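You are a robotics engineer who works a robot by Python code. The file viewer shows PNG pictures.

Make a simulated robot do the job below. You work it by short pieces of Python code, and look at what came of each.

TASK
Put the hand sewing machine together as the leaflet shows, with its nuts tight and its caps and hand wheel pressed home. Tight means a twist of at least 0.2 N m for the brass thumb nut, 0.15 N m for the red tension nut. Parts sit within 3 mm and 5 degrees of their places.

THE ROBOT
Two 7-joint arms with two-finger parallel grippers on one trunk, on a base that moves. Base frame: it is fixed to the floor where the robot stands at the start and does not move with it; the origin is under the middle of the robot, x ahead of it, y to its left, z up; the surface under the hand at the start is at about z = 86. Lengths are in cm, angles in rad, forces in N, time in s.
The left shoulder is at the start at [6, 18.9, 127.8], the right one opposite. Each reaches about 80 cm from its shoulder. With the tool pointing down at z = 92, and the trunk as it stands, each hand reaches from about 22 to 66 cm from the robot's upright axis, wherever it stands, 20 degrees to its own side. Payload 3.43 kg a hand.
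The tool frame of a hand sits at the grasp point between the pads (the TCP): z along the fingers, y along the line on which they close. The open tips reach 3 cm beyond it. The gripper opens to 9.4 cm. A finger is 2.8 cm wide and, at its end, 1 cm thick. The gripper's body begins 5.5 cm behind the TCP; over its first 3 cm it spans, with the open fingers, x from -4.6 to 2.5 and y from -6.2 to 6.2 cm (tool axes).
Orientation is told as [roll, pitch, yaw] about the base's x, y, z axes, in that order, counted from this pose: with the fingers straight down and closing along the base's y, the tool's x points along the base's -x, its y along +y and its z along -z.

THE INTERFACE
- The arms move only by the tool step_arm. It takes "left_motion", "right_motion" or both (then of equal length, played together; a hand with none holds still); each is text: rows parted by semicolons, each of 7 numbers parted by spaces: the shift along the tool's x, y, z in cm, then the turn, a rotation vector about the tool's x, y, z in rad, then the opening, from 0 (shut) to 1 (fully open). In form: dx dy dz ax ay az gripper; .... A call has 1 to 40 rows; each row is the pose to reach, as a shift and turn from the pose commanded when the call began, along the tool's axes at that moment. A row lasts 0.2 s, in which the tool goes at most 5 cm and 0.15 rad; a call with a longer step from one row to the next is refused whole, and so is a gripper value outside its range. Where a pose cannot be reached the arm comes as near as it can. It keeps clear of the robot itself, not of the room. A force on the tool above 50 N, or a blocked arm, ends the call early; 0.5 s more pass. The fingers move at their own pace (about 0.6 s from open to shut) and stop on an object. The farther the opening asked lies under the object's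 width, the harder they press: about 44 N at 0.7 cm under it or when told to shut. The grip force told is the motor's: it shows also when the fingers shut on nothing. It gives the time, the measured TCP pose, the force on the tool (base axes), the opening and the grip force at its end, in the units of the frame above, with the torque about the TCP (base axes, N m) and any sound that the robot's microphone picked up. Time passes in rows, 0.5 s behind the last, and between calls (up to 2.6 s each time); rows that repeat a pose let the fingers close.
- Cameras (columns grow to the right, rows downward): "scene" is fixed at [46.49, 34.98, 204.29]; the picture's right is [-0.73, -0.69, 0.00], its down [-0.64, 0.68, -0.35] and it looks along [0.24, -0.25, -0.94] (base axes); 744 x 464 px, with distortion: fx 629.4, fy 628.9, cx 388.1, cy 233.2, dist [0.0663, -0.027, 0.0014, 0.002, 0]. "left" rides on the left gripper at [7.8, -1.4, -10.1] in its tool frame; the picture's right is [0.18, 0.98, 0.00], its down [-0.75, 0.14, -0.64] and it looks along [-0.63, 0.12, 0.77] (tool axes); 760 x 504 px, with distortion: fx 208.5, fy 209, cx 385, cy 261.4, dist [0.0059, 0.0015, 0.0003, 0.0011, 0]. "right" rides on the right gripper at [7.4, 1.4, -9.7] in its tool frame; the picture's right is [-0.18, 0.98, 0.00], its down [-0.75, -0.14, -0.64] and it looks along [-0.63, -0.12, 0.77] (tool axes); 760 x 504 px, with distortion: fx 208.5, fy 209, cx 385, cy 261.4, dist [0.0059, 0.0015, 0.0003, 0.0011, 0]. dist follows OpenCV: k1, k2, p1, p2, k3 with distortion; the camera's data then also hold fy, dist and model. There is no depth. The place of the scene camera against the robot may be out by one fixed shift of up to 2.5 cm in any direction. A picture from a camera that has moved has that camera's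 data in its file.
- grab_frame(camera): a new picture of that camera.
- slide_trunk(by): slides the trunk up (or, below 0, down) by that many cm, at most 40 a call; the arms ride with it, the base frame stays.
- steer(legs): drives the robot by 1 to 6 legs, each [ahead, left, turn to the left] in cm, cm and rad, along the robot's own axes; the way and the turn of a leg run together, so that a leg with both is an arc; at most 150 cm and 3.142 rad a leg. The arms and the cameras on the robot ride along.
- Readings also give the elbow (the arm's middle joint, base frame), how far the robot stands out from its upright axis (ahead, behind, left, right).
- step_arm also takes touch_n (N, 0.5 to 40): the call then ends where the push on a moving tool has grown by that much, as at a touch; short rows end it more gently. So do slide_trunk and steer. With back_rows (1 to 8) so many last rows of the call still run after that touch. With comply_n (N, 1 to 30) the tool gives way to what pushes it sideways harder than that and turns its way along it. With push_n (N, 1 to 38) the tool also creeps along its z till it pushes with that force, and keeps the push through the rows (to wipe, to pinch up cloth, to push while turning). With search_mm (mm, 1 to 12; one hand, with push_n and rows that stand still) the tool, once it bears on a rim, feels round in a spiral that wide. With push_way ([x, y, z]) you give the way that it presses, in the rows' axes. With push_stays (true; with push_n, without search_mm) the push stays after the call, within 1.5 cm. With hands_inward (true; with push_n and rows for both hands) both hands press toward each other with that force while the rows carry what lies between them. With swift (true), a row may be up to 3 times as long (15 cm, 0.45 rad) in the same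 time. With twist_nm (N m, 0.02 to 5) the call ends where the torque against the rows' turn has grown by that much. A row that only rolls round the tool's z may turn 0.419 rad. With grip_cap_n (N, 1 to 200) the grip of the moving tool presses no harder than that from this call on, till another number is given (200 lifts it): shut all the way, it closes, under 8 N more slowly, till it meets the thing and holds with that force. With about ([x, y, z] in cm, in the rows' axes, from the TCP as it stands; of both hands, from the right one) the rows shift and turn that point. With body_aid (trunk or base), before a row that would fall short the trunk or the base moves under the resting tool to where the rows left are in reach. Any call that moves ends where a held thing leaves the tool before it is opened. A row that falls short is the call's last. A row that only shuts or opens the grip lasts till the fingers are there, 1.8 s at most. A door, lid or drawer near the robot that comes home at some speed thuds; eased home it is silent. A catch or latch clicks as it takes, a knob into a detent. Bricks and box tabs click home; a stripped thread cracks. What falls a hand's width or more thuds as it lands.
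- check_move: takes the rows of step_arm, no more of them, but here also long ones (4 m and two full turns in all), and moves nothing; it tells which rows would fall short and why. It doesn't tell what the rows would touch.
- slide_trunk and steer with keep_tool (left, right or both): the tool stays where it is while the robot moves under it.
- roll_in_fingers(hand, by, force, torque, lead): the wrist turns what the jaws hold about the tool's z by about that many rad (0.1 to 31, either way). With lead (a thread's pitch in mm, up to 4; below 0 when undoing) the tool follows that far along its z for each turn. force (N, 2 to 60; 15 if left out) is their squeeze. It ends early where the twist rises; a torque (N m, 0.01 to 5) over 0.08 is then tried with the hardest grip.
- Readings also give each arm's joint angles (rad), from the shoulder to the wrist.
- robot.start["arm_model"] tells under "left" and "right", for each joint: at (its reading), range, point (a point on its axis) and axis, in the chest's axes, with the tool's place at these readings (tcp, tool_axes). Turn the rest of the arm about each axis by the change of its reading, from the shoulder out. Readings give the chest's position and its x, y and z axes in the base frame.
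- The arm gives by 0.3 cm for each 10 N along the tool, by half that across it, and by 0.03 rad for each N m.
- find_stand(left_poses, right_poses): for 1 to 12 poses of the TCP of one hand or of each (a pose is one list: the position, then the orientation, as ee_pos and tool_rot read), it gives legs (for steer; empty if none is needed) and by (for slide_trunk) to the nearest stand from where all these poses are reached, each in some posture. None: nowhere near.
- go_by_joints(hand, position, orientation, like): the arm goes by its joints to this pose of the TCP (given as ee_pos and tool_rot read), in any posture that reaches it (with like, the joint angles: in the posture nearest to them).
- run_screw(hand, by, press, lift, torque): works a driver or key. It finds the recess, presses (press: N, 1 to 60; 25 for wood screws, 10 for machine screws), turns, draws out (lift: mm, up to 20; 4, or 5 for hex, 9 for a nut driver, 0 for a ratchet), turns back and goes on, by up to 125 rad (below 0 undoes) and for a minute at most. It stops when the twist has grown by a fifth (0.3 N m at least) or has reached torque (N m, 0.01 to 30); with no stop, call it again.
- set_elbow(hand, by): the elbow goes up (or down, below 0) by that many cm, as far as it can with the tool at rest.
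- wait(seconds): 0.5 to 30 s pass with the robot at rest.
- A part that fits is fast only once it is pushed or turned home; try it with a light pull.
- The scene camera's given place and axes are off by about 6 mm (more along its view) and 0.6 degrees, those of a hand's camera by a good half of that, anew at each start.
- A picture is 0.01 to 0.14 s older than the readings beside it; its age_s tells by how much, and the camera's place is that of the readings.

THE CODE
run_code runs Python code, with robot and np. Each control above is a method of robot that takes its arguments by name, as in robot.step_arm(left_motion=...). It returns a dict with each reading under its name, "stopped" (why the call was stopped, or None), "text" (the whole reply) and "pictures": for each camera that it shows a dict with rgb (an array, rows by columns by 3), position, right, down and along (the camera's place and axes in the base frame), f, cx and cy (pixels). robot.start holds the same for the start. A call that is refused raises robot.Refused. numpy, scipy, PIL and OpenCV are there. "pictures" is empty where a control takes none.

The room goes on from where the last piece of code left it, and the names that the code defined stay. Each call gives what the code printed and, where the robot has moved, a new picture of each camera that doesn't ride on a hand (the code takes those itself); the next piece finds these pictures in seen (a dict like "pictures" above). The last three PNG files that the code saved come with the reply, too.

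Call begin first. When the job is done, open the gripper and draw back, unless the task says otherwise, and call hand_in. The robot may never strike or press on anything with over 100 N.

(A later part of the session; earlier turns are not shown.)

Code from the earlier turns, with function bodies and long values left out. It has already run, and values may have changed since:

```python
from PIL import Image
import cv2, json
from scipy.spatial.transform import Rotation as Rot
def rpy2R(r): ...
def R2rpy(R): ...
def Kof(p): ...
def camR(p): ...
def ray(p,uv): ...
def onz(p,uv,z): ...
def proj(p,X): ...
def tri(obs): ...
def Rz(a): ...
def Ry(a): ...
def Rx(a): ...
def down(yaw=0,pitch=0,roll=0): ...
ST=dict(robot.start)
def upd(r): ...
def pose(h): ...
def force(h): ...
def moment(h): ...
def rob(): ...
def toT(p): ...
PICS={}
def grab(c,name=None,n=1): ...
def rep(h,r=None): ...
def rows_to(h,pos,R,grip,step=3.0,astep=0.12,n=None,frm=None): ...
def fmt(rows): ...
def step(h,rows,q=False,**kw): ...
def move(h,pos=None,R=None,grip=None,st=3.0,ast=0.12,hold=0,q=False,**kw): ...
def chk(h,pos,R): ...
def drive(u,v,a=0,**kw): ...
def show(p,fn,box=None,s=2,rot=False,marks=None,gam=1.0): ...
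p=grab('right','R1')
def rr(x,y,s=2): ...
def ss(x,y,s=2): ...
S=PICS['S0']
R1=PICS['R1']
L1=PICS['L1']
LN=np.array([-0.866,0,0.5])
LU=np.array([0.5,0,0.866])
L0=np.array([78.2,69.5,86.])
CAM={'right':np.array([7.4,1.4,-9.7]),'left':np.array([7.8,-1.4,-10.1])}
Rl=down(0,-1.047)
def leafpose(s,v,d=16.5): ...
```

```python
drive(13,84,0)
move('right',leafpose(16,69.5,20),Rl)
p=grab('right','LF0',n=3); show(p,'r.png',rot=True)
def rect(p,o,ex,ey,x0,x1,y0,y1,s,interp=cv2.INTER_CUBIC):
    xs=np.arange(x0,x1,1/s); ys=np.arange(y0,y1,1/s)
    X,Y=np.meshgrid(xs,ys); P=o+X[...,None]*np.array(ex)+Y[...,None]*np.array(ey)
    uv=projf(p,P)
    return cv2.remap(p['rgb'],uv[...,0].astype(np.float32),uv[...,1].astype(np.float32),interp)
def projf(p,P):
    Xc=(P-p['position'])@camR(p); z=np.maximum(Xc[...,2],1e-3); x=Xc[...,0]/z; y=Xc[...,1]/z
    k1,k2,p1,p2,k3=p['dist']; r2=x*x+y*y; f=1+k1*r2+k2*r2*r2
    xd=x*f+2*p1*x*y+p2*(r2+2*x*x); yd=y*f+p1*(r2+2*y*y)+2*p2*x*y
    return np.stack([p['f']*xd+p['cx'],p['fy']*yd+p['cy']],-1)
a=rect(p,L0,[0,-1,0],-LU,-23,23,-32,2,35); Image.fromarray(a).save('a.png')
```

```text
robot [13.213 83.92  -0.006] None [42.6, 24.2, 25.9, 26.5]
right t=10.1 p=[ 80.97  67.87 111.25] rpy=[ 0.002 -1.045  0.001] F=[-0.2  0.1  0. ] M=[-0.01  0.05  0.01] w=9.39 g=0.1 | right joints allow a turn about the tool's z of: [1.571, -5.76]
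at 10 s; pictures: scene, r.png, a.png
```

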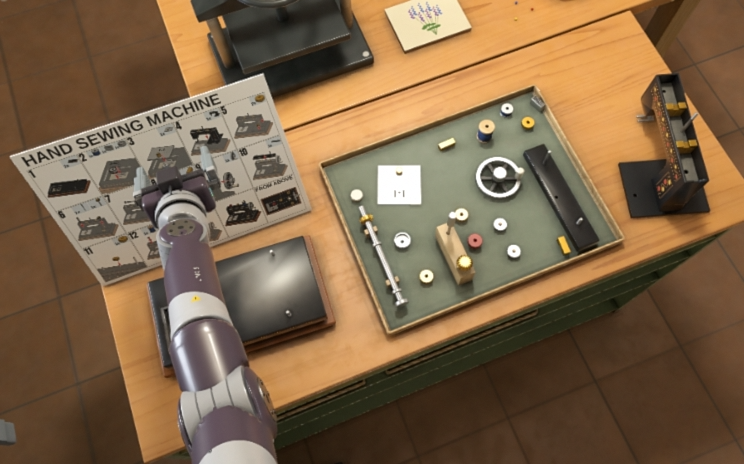

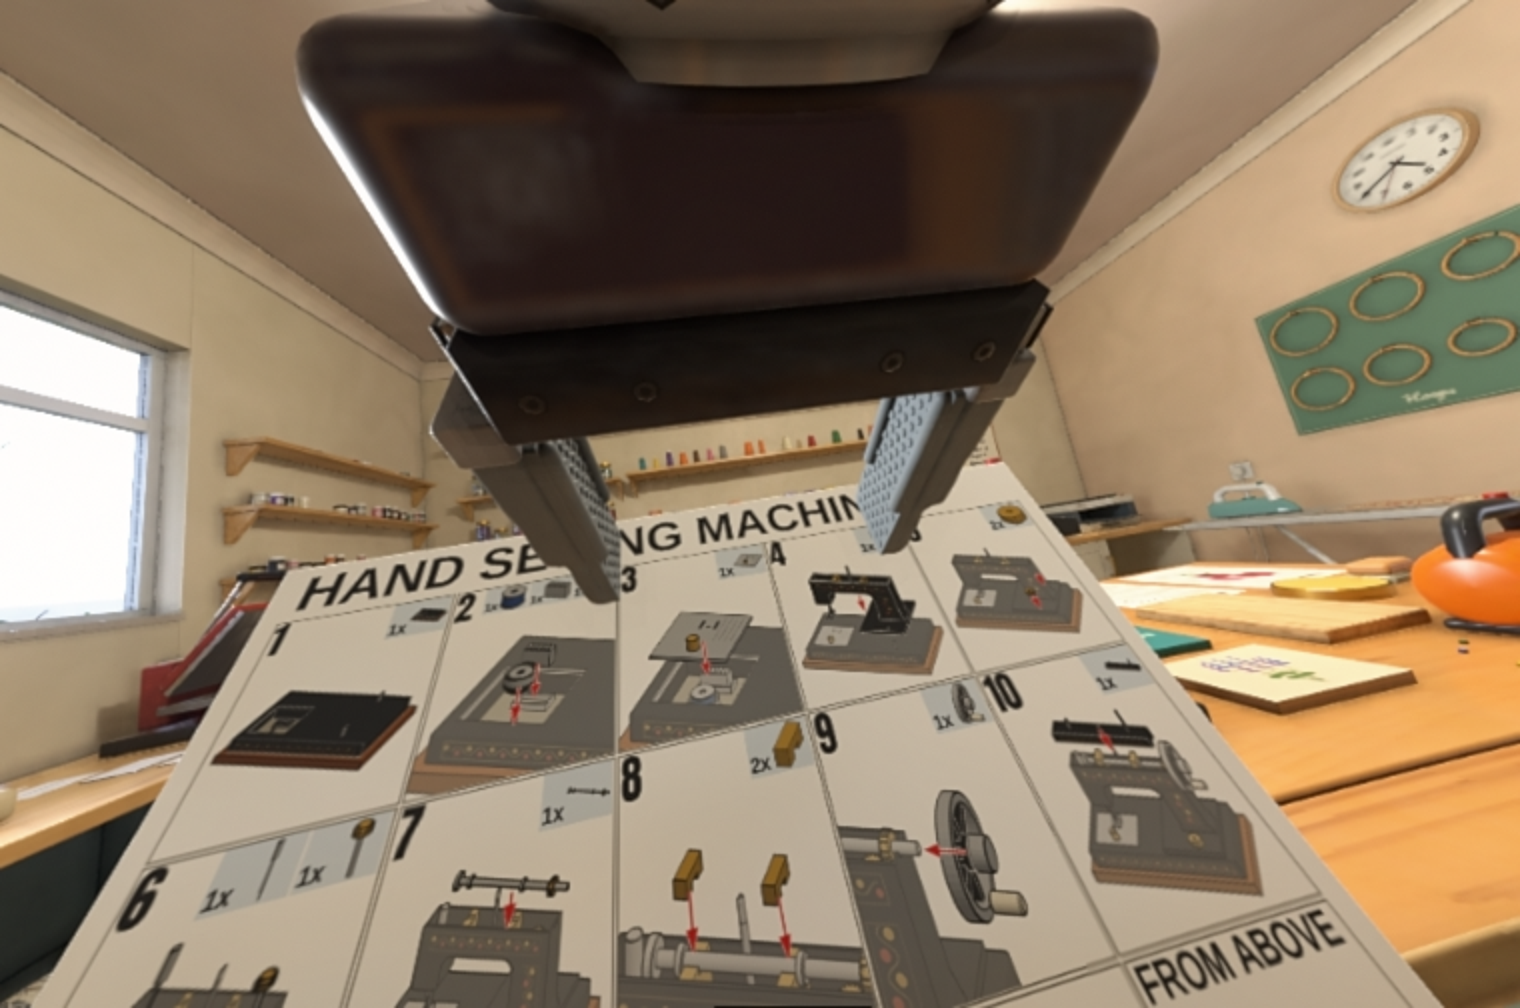

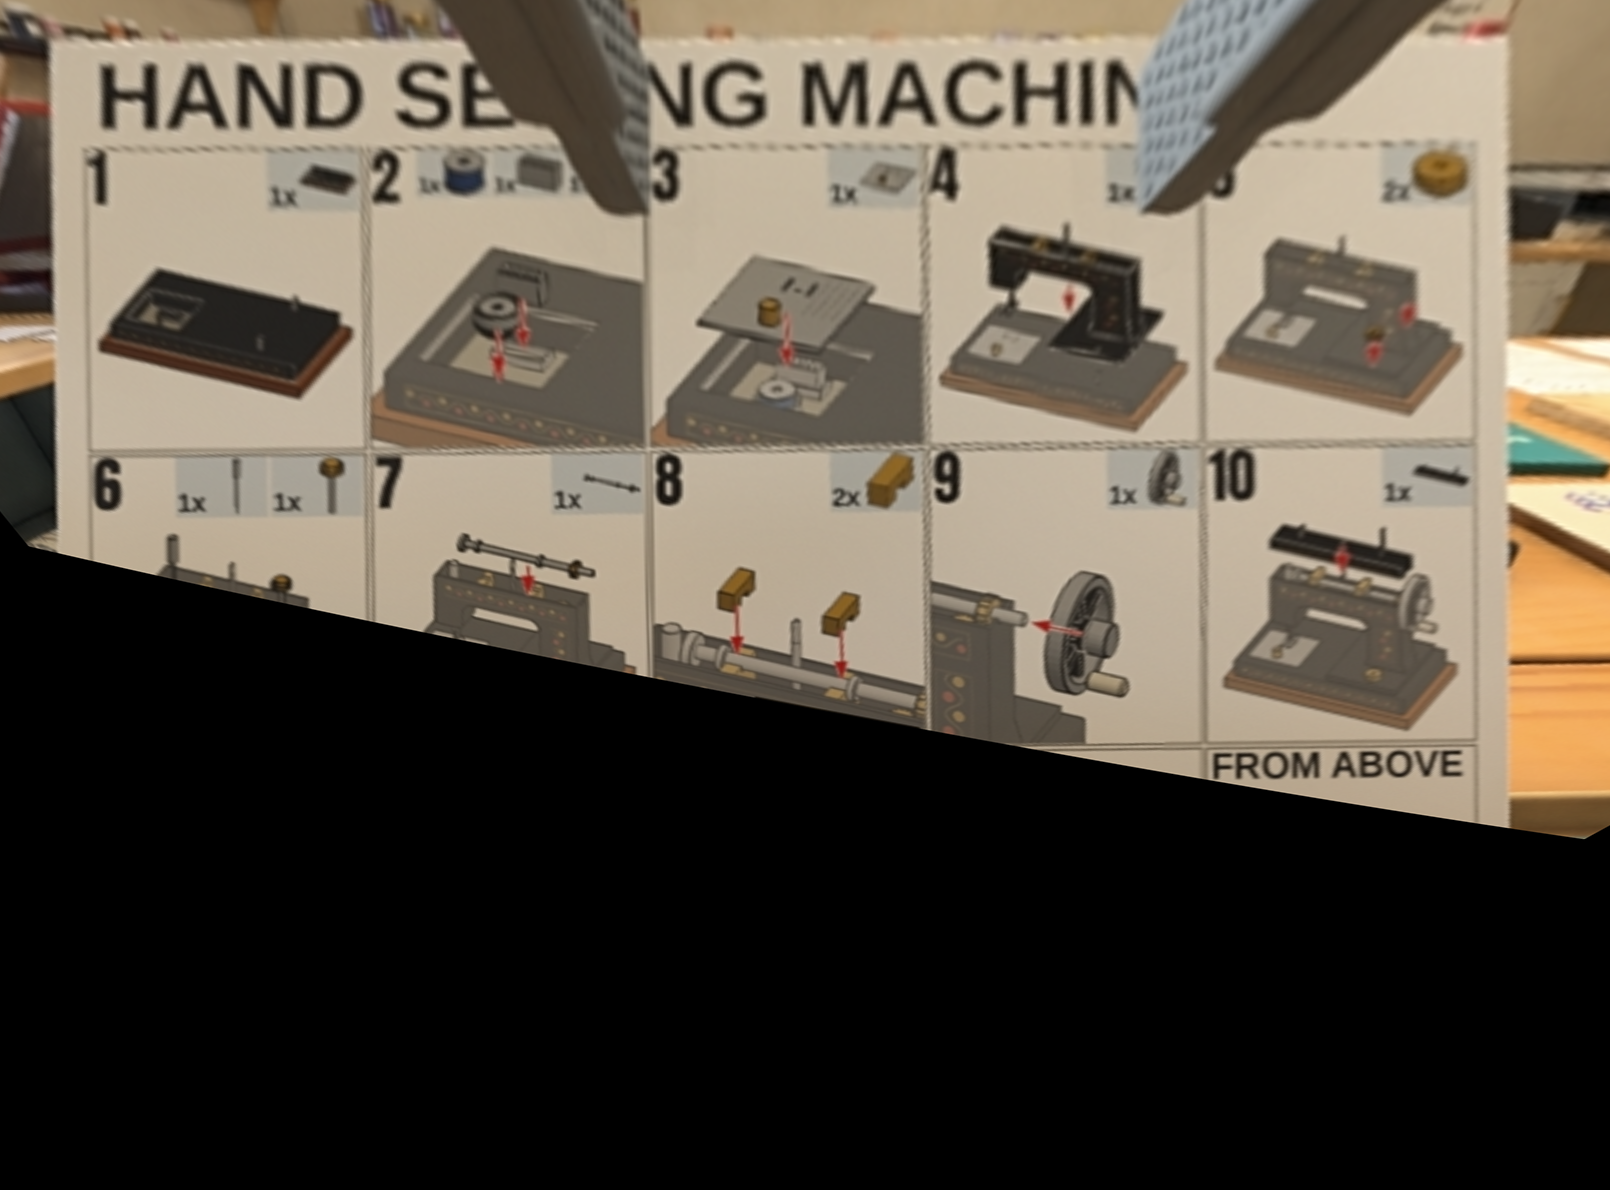

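```python
Rl2=Rl@Rz(-0.182)
def leafpose2(s,v,d=15.5):
    c=L0+LU*s+LN*d; c[1]=v
    return c-Rl2@CAM['right']
for i,v in enumerate((78,62)):
    move('right',leafpose2(21.3,v),Rl2)
    p=grab('right',f'LFa{i}',n=4)
a=rect(PICS['LFa0'],L0,[0,-1,0],-LU,-21,4,-28.2,-18.8,64); Image.fromarray(a).save('a.png')
a=rect(PICS['LFa1'],L0,[0,-1,0],-LU,-5,20,-28.2,-18.8,64); Image.fromarray(a).save('b.png')
```

```text
right t=11.7 p=[ 87.76  77.57 113.93] rpy=[-0.305 -1.023  0.352] F=[-0.2  0.   0.2] M=[-0.04  0.    0.02] w=9.39 g=0.1 | right joints allow a turn about the tool's z of: [2.094, -5.236]
right t=13.9 p=[ 87.4   62.26 113.89] rpy=[-0.305 -1.017  0.358] F=[ 0.2 -0.4  0.2] M=[0.01 0.   0.02] w=9.39 g=0.0 | right joints allow a turn about the tool's z of: [2.967, -5.585]
at 14 s; pictures: scene, a.png, b.png
```

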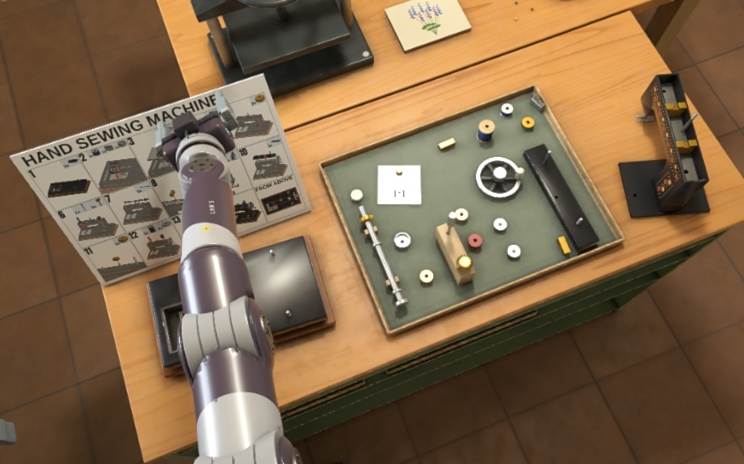

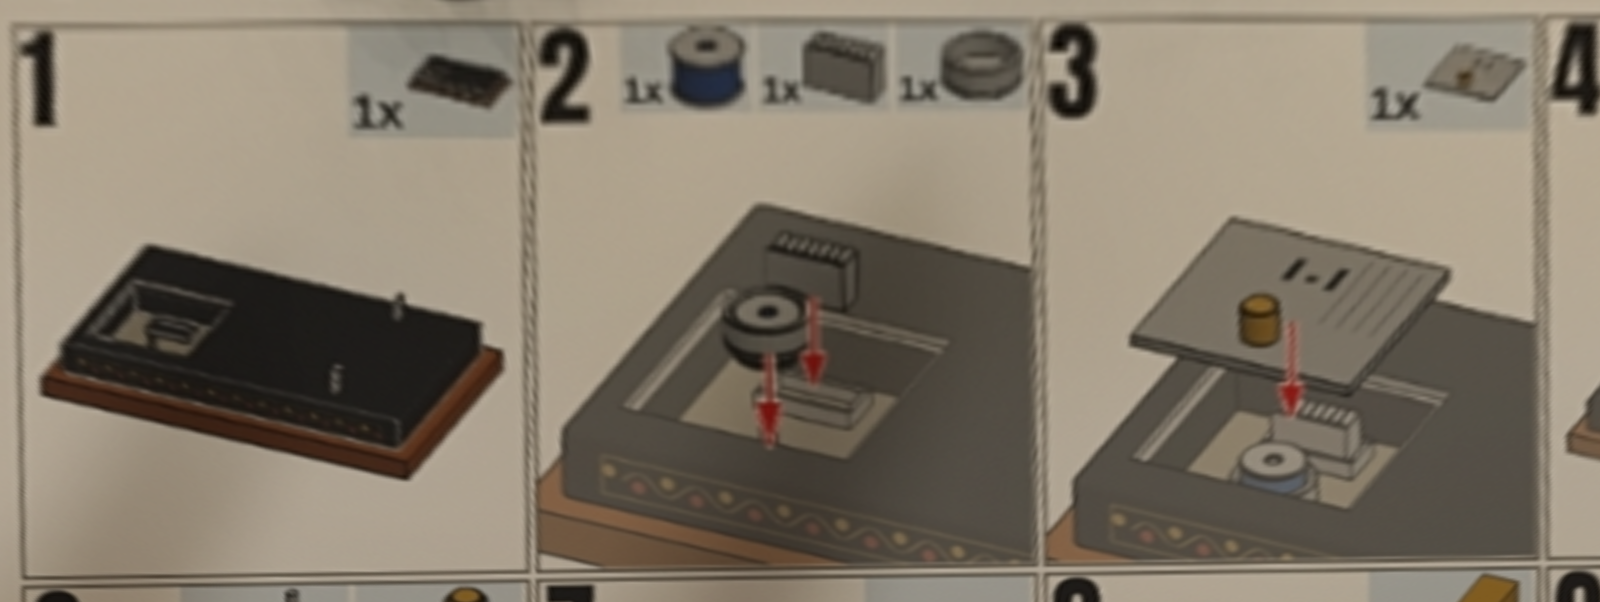

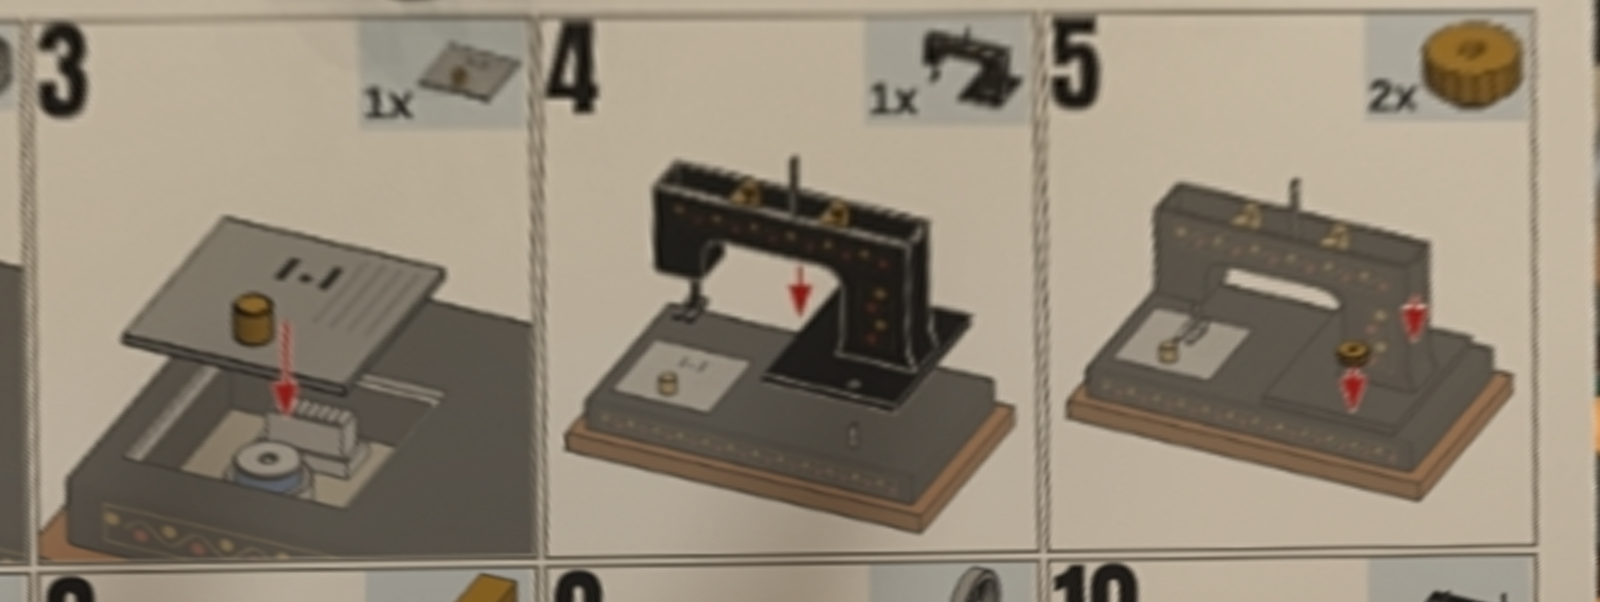

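```python
for i,v in ((1,62),(0,78)):
    move('right',leafpose2(12.6,v),Rl2)
    p=grab('right',f'LFb{i}',n=4)
a=rect(PICS['LFb0'],L0,[0,-1,0],-LU,-21,4,-19.7,-10.3,64); Image.fromarray(a).save('a.png')
a=rect(PICS['LFb1'],L0,[0,-1,0],-LU,-5,20,-19.7,-10.3,64); Image.fromarray(a).save('b.png')
```

```text
right t=15.3 p=[ 83.23  62.03 106.46] rpy=[-0.303 -1.015  0.35 ] F=[-1.2  0.1  0.5] M=[-0.04  0.03 -0.02] w=9.39 g=0.0 | right joints allow a turn about the tool's z of: [2.967, -3.665]
right t=17.2 p=[ 83.3   78.2  106.27] rpy=[-0.304 -1.012  0.351] F=[-0.8 -0.3 -0.3] M=[-0.    0.01 -0.03] w=9.39 g=0.1 | right joints allow a turn about the tool's z of: [4.538, -2.443]
at 17 s; pictures: scene, a.png, b.png
```

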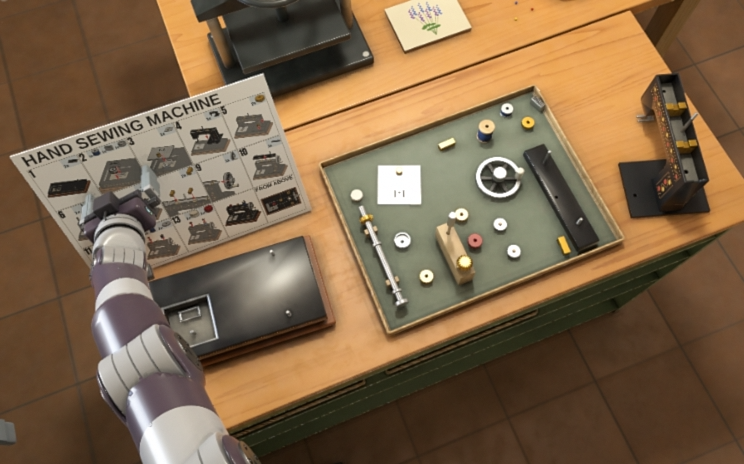

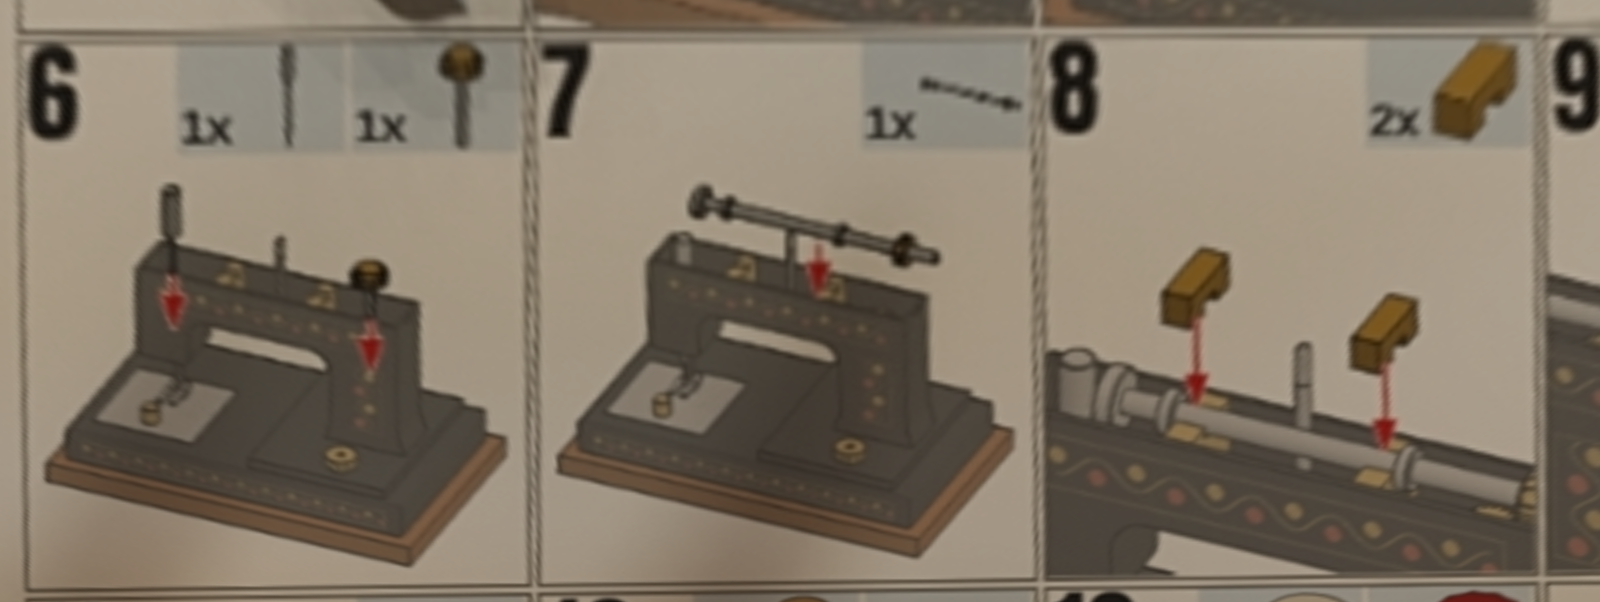

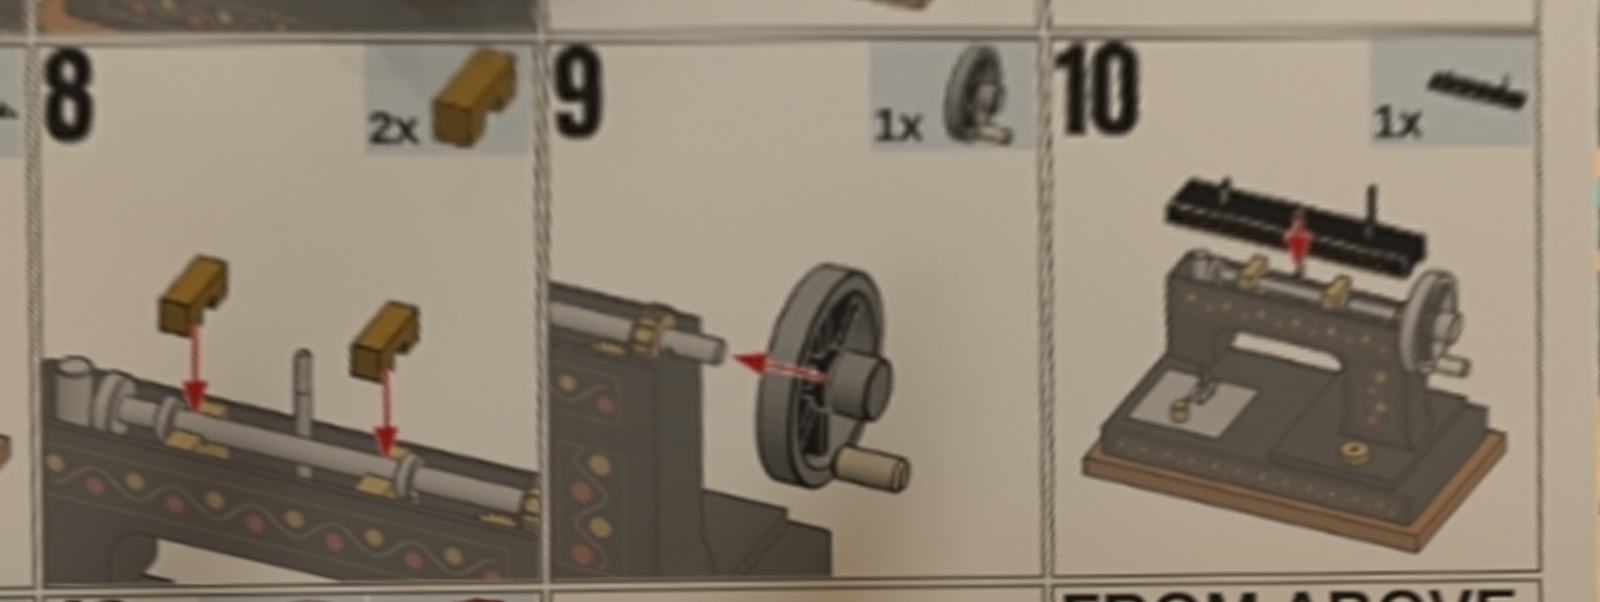

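```python
for i,v in ((0,78),(1,62)):
    move('right',leafpose2(4.8,v,16),Rl2,st=2,touch_n=8)
    p=grab('right',f'LFc{i}',n=4)
a=rect(PICS['LFc0'],L0,[0,-1,0],-LU,-21,4,-11.2,-1.6,64); Image.fromarray(a).save('a.png')
a=rect(PICS['LFc1'],L0,[0,-1,0],-LU,-5,20,-11.2,-1.6,64); Image.fromarray(a).save('b.png')
a=rect(PICS['LFc1'],L0,[0,-1,0],-LU,3.5,19.5,-10.2,-2.6,100); Image.fromarray((255*(a/255.)**0.6).astype(np.uint8)).save('c.png')
```

```text
right t=20.7 p=[78.87 77.83 99.61] rpy=[-0.304 -1.026  0.353] F=[-0.3 -0.4  0.2] M=[ 0.01 -0.02 -0.04] w=9.39 g=0.0 | right joints allow a turn about the tool's z of: [3.84, -2.618]
right t=27.4 p=[ 78.93  61.81 100.09] rpy=[-0.301 -1.024  0.349] F=[ 0.3  0.3 -0.4] M=[0. 0. 0.] w=9.39 g=0.1 | right joints allow a turn about the tool's z of: [2.967, -2.967]
at 27 s; pictures: scene, a.png, b.png, c.png
```

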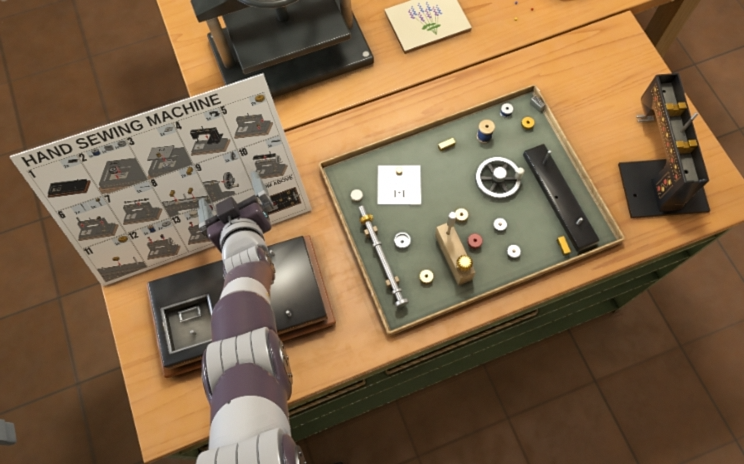

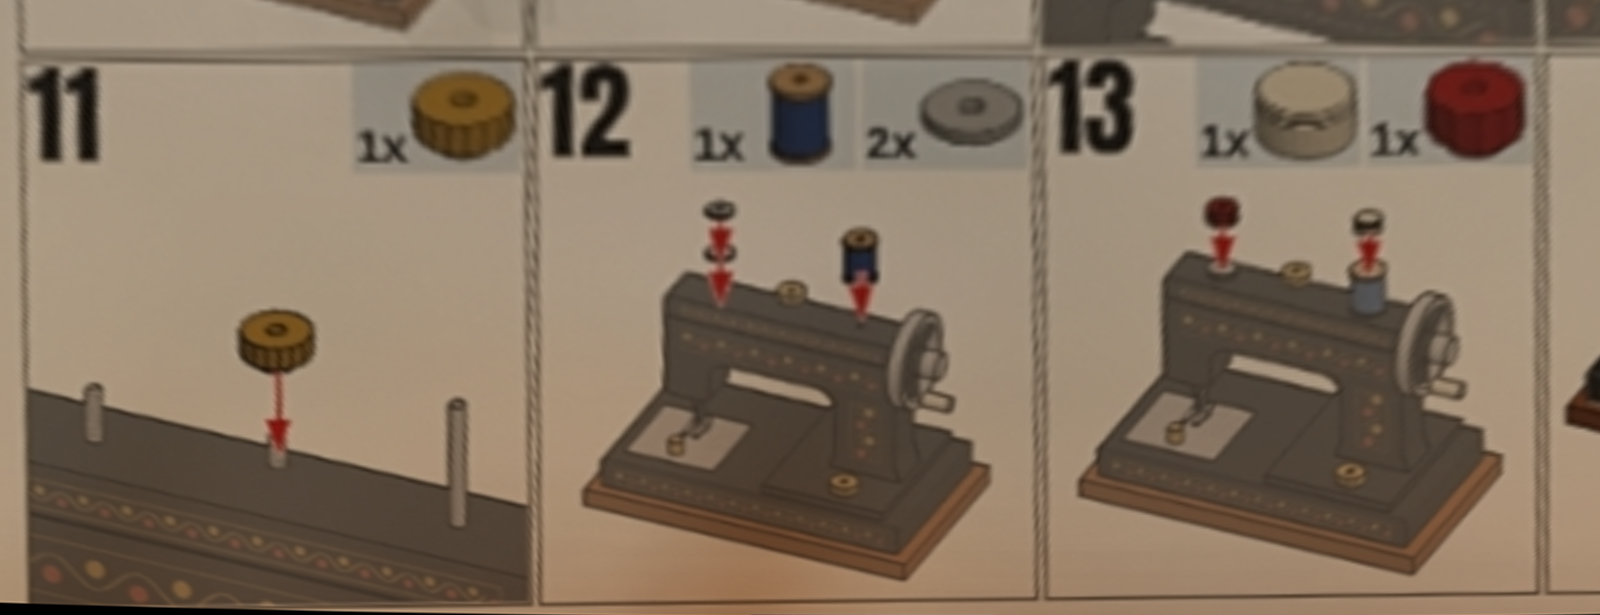

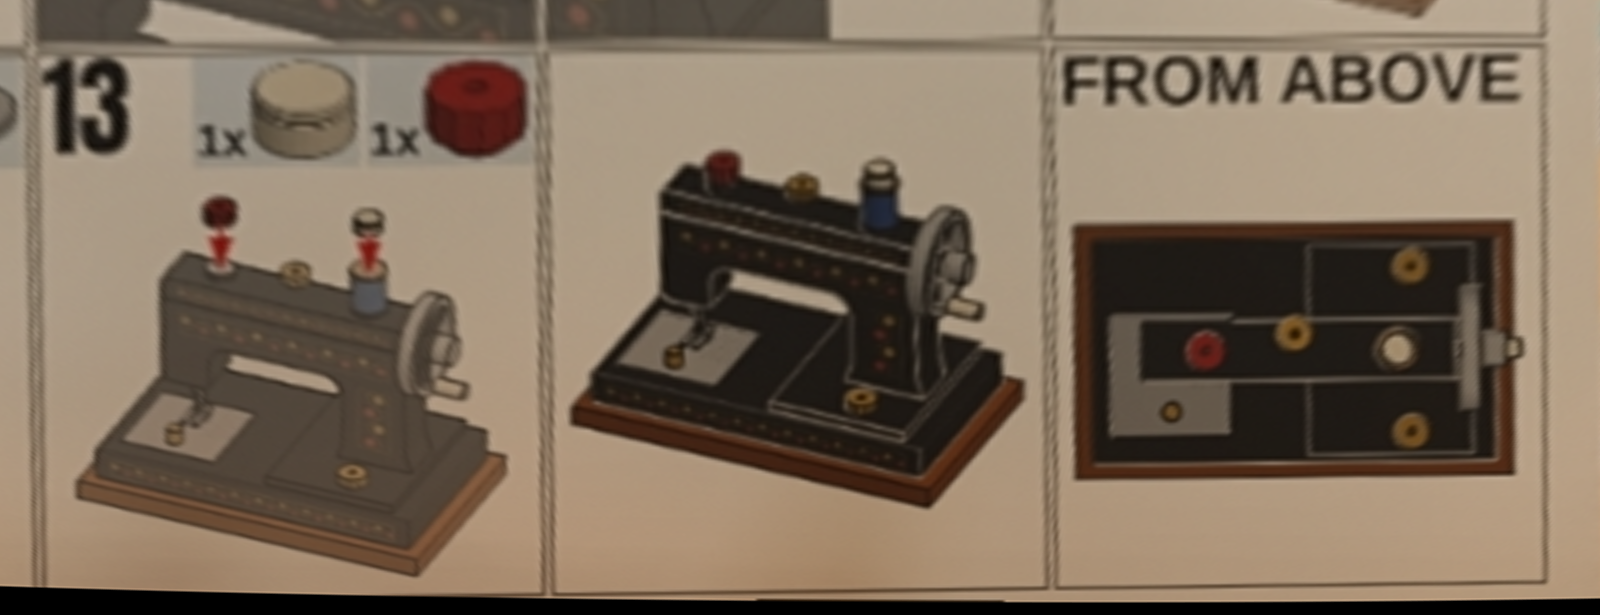

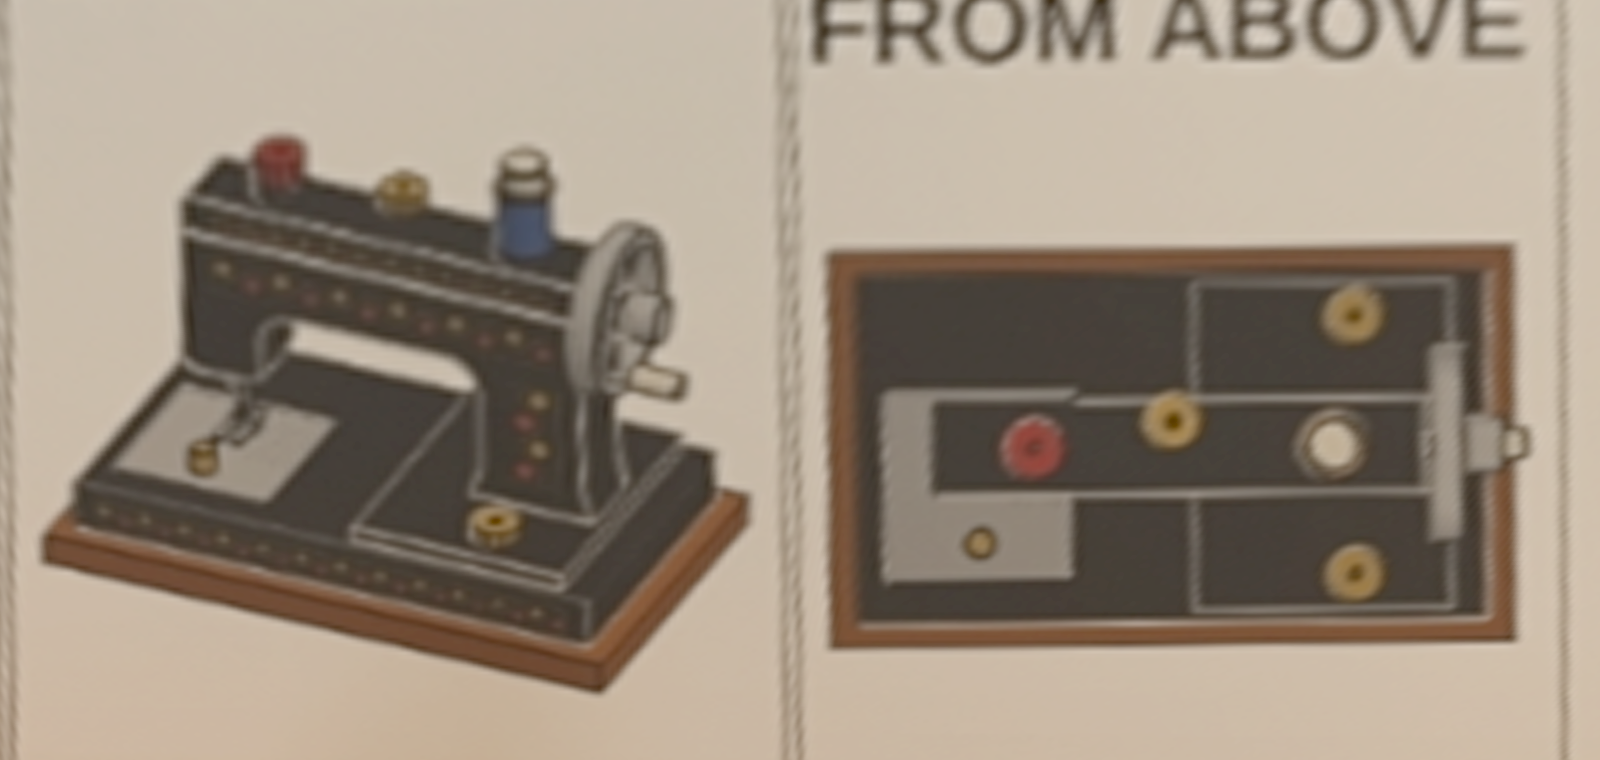

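```python
for k,p in PICS.items():
    if p['cam']=='right':
        print(k,p['R'].T@(p['position']-p['tcp']), Rot.from_matrix(p['R'].T@camR(p)).as_rotvec())
print([leafpose2(s,v,d) for s,v,d in [(21.3,78,15.5),(21.3,62,15.5),(12.6,62,15.5),(12.6,78,15.5),(4.8,78,16),(4.8,62,16)]])
move('right',[68,62,112],Rl)
move('right',[62,68,106],down())
print(ST['right_joint angles'])
p=grab('right','B0',n=3); show(p,'r.png',rot=True)
```

```text
R0 [ 7.539  1.468 -9.71 ] [-0.505 -0.609  1.677]
R1 [ 7.508  1.323 -9.589] [-0.506 -0.606  1.679]
LF0 [ 7.448  1.332 -9.764] [-0.504 -0.61   1.677]
LFa0 [ 7.563  1.38  -9.788] [-0.508 -0.609  1.675]
LFa1 [ 7.389  1.333 -9.779] [-0.503 -0.609  1.675]
LFb1 [ 7.448  1.325 -9.761] [-0.505 -0.608  1.676]
LFb0 [ 7.47   1.347 -9.762] [-0.506 -0.609  1.677]
LFc0 [ 7.299  1.44  -9.779] [-0.504 -0.609  1.677]
LFc1 [ 7.482  1.366 -9.81 ] [-0.507 -0.609  1.676]
[array([ 87.593,  77.962, 113.866]), array([ 87.593,  61.962, 113.866]), array([ 83.243,  61.962, 106.331]), array([ 83.243,  77.962, 106.331]), array([78.91 , 77.962, 99.827]), array([78.91 , 61.962, 99.827])]
right t=29.3 p=[ 68.12  62.04 112.23] rpy=[-0.005 -1.039  0.008] F=[0.5 0.3 0.4] M=[ 0.    0.01 -0.03] w=9.39 g=0.0 | right joints allow a turn about the tool's z of: [2.967, -3.142]
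right t=31.6 p=[ 62.15  68.05 105.83] rpy=[-0.003 -0.002  0.002] F=[-0.6  0.1  0.2] M=[0.02 0.02 0.  ] w=9.39 g=0.1 | right joints allow a turn about the tool's z of: [2.793, -2.967]
[-0.08, 0.574, 0.567, 1.403, -0.007, 0.593, 0.077]
at 32 s; pictures: scene, r.png
```

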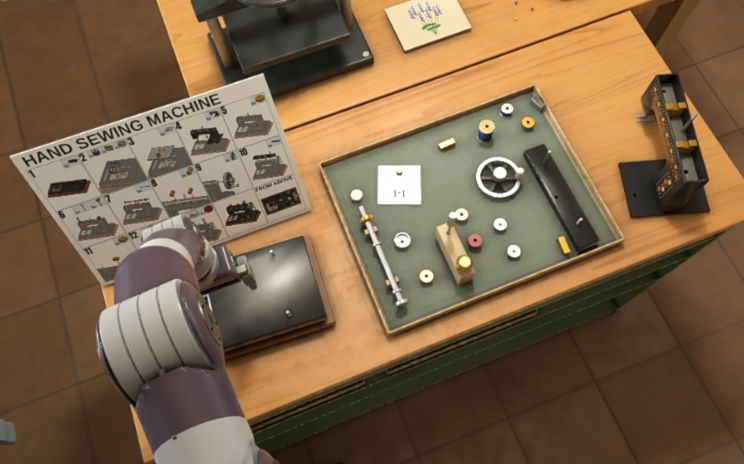

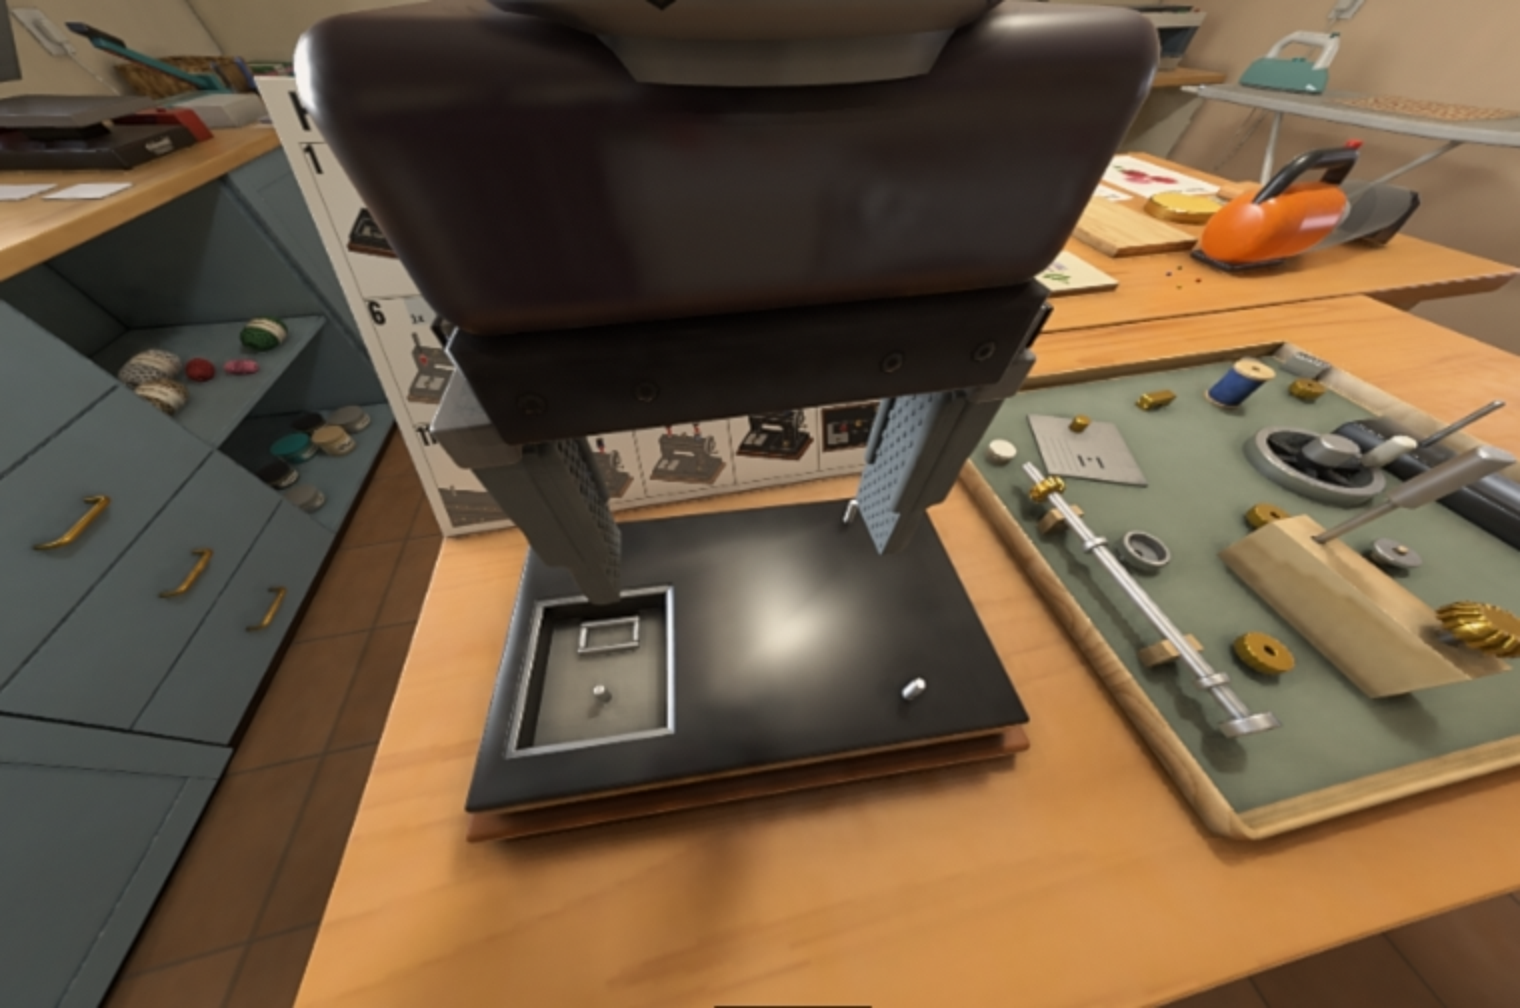

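```python
L=[]
for i in range(10):
    d=[0.5,0,0] if i<5 else [0,0.5,0]
    r=step('right',[d+[0,0,0,1.0]],q=True)
    p=toT(r['pictures']['right']) if 'right' in r['pictures'] else grab('right')
    tc,R=pose('right')
    print(tc,R2rpy(R),p['position'],Rot.from_matrix(camR(p)@camR(PICS['B0']).T).as_rotvec(),ST['right_joint angles'])
print(r['pictures'].keys())
print(r['pictures']['right']['position'].tolist(),r['pictures']['right']['right'].tolist(),r['right_ee_pos'])
```

```text
[ 61.665  67.974 105.71 ] [-0.003 -0.004  0.002] [ 54.094  69.493 115.4  ] [ 0.001 -0.002 -0.   ] [-0.082, 0.562, 0.576, 1.417, -0.005, 0.579, 0.077]
[ 60.969  68.041 105.77 ] [-0.001 -0.006  0.001] [ 53.362  69.31  115.6  ] [ 0.001 -0.    -0.001] [-0.08, 0.543, 0.588, 1.442, -0.005, 0.565, 0.077]
[ 60.447  67.903 105.84 ] [-0.001 -0.004  0.001] [ 52.957  69.416 115.54 ] [ 0.001 -0.002  0.   ] [-0.08, 0.527, 0.597, 1.461, -0.005, 0.552, 0.077]
[ 59.841  68.013 105.8  ] [-0.001 -0.006  0.001] [ 52.357  69.374 115.4  ] [-0.    -0.004 -0.001] [-0.084, 0.513, 0.607, 1.48, -0.005, 0.534, 0.08]
[ 59.505  67.997 105.77 ] [-0.003 -0.004  0.001] [ 52.023  69.259 115.33 ] [ 0.    -0.001 -0.   ] [-0.086, 0.501, 0.616, 1.496, -0.005, 0.525, 0.082]
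[ 59.34   68.483 105.88 ] [-0.003 -0.004  0.001] [ 51.847  69.862 115.45 ] [-0.001 -0.001 -0.001] [-0.096, 0.497, 0.616, 1.499, -0.007, 0.525, 0.094]
[ 59.412  68.983 105.89 ] [-0.003 -0.004  0.001] [ 51.933  70.401 115.53 ] [ 0.    -0.001  0.   ] [-0.11, 0.499, 0.614, 1.496, -0.007, 0.529, 0.106]
[ 59.577  69.449 105.82 ] [-0.003 -0.004  0.001] [ 51.892  70.836 115.48 ] [-0.    -0.001  0.   ] [-0.12, 0.503, 0.613, 1.492, -0.007, 0.531, 0.119]
[ 59.587  69.963 105.8  ] [-0.003 -0.004  0.001] [ 51.986  71.313 115.56 ] [ 0.001 -0.002  0.001] [-0.134, 0.504, 0.611, 1.489, -0.007, 0.534, 0.131]
[ 59.489  70.493 105.98 ] [-0.003 -0.004  0.001] [ 51.969  71.881 115.64 ] [-0.    -0.003  0.001] [-0.147, 0.504, 0.609, 1.489, -0.007, 0.536, 0.143]
dict_keys([])
Traceback (most recent call last):
  File "code12", line 10, in <module>
    print(r['pictures']['right']['position'].tolist(),r['pictures']['right']['right'].tolist(),r['right_ee_pos'])
          ~~~~~~~~~~~~~^^^^^^^^^
KeyError: 'right'
at 38 s; pictures: scene
```

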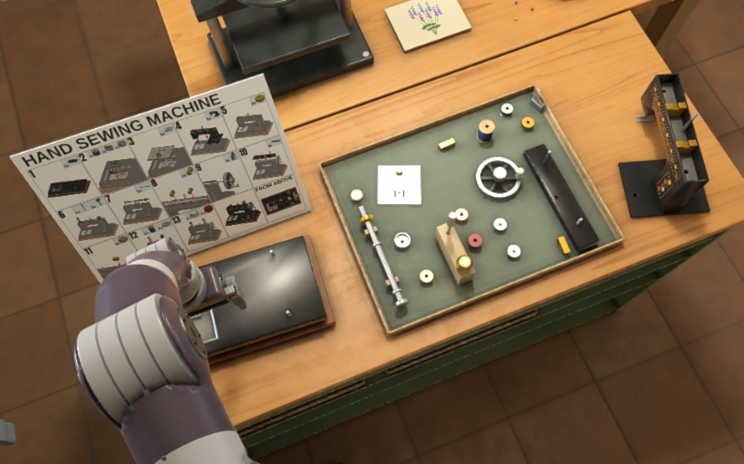

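```python
cal=[((70,68,114),-0.9,0),((70,68,114),-0.9,0.8),((70,68,114),-0.9,1.6),((70,68,116),-0.9,2.3),((72,70,114),-1.2,1.2),((72,72,112),-1.2,0),((70,68,114),-0.9,-0.8),((70,68,114),-0.9,-1.6),((70,68,116),-0.9,-2.3),((70,68,112),-0.55,-1.2),((70,66,110),-0.5,0),((70,68,112),-0.55,1.0)]
for i,(c,pit,ro) in enumerate(cal):
    move('right',c,down(0,pit)@Rz(ro),q=True,ast=0.14)
    grab('right',f'CR{i}',n=3)
rep('right')
ims=[rect(PICS[f'CR{i}'],L0,[0,-1,0],-LU,-23,23,-32,2,9) for i in range(12)]
Image.fromarray(np.vstack([np.hstack(ims[i*4:i*4+4]) for i in range(3)])).save('a.png')
```

```text
right t=56.0 p=[ 69.96  67.99 111.99] rpy=[ 0.476 -0.29  -1.073] F=[ 0.4 -0.5 -0.4] M=[0.01 0.02 0.01] w=9.39 g=0.0
at 56 s; pictures: scene, a.png
```

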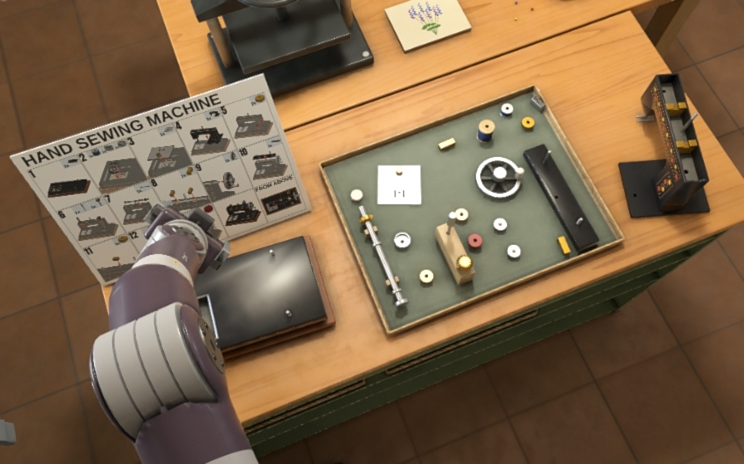

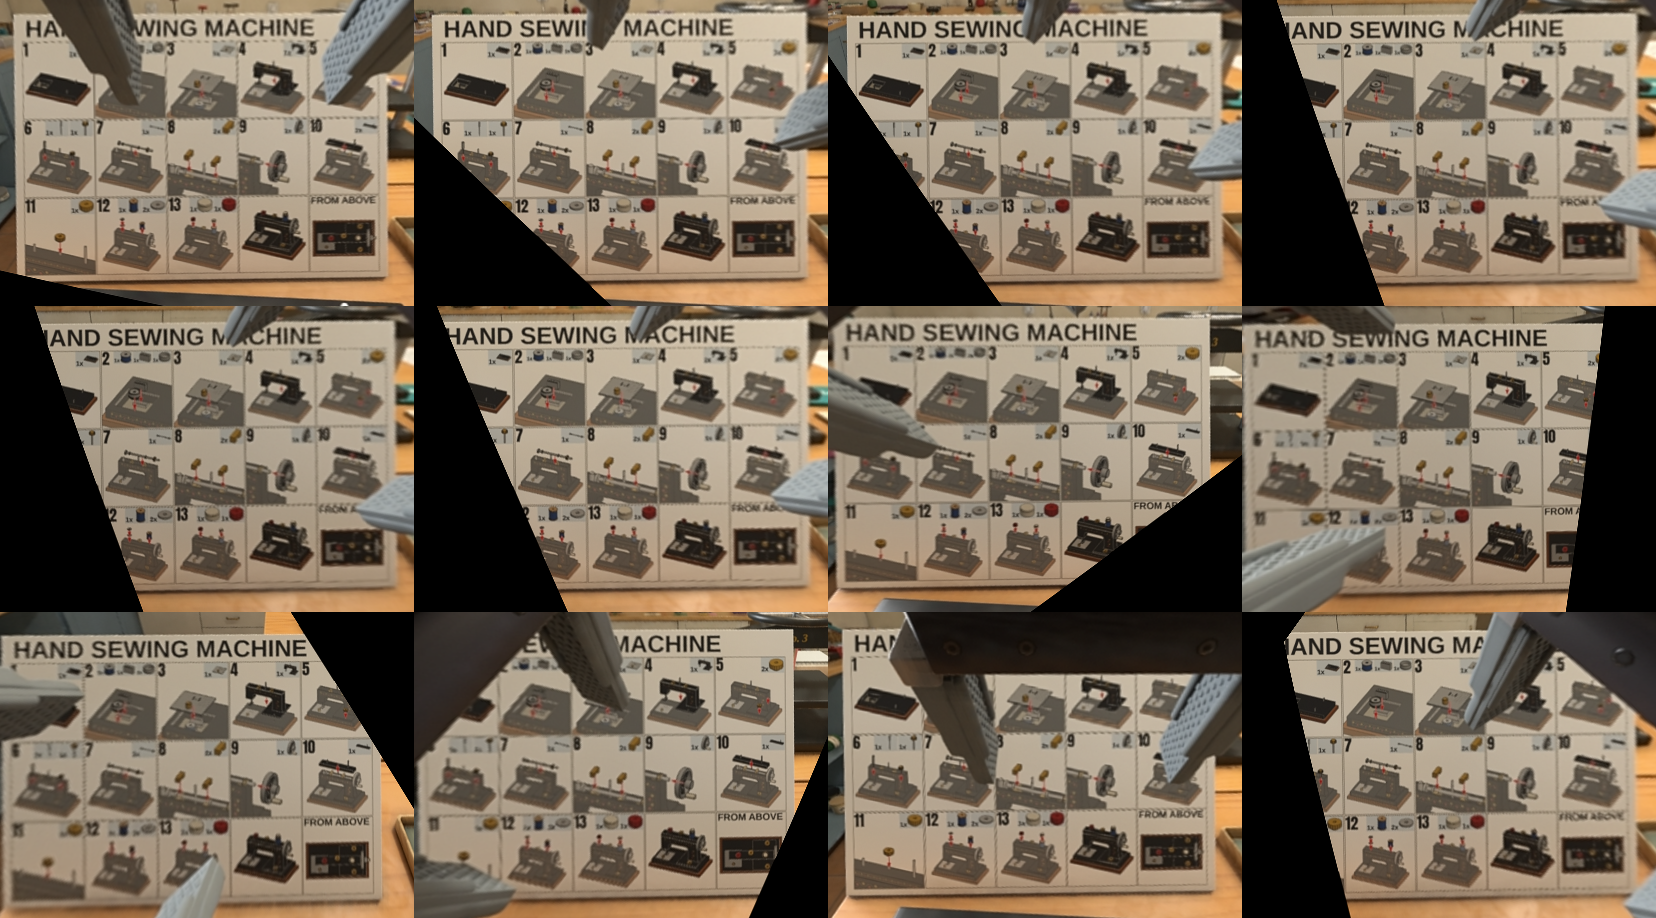

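```python
for i,(c,pit,ro) in enumerate(cal):
    p=PICS[f'CR{i}']; print(i,p['tcp']-np.array(c),Rot.from_matrix((down(0,pit)@Rz(ro)).T@p['R']).as_rotvec())
print(ST['right_joint angles'],ST['chest position'],ST['right_elbow'])
```

```text
0 [-1.227  0.45  -1.22 ] [-0.003  0.121 -0.001]
1 [-0.387  0.153 -0.14 ] [ 0.024  0.038 -0.265]
2 [-0.311  0.411 -0.02 ] [ 0.04   0.019 -0.866]
3 [-0.137  0.372 -1.63 ] [ 0.057 -0.004 -1.303]
4 [-1.924 -1.682  0.44 ] [ 0.31   0.162 -0.204]
5 [-1.886 -3.342  2.53 ] [0.171 0.305 0.925]
6 [ 0.024  0.127 -0.13 ] [ 0.004 -0.007 -0.005]
7 [ 0.029 -0.07   0.09 ] [-0.004  0.001  0.004]
8 [ 0.124 -0.036  0.01 ] [ 0.001 -0.002 -0.002]
9 [-0.133 -0.103 -0.12 ] [0.004 0.005 0.008]
10 [0.227 0.052 0.07 ] [-0.004  0.001 -0.004]
11 [-0.042 -0.015 -0.01 ] [ 0.001 -0.005  0.001]
[-0.086, 0.384, 0.663, 1.482, -0.611, 0.075, 1.676] [48.38, 70.04, 129.96] [65.08, 42.74, 149.8]
at 56 s; pictures: none, as the robot has not moved
```

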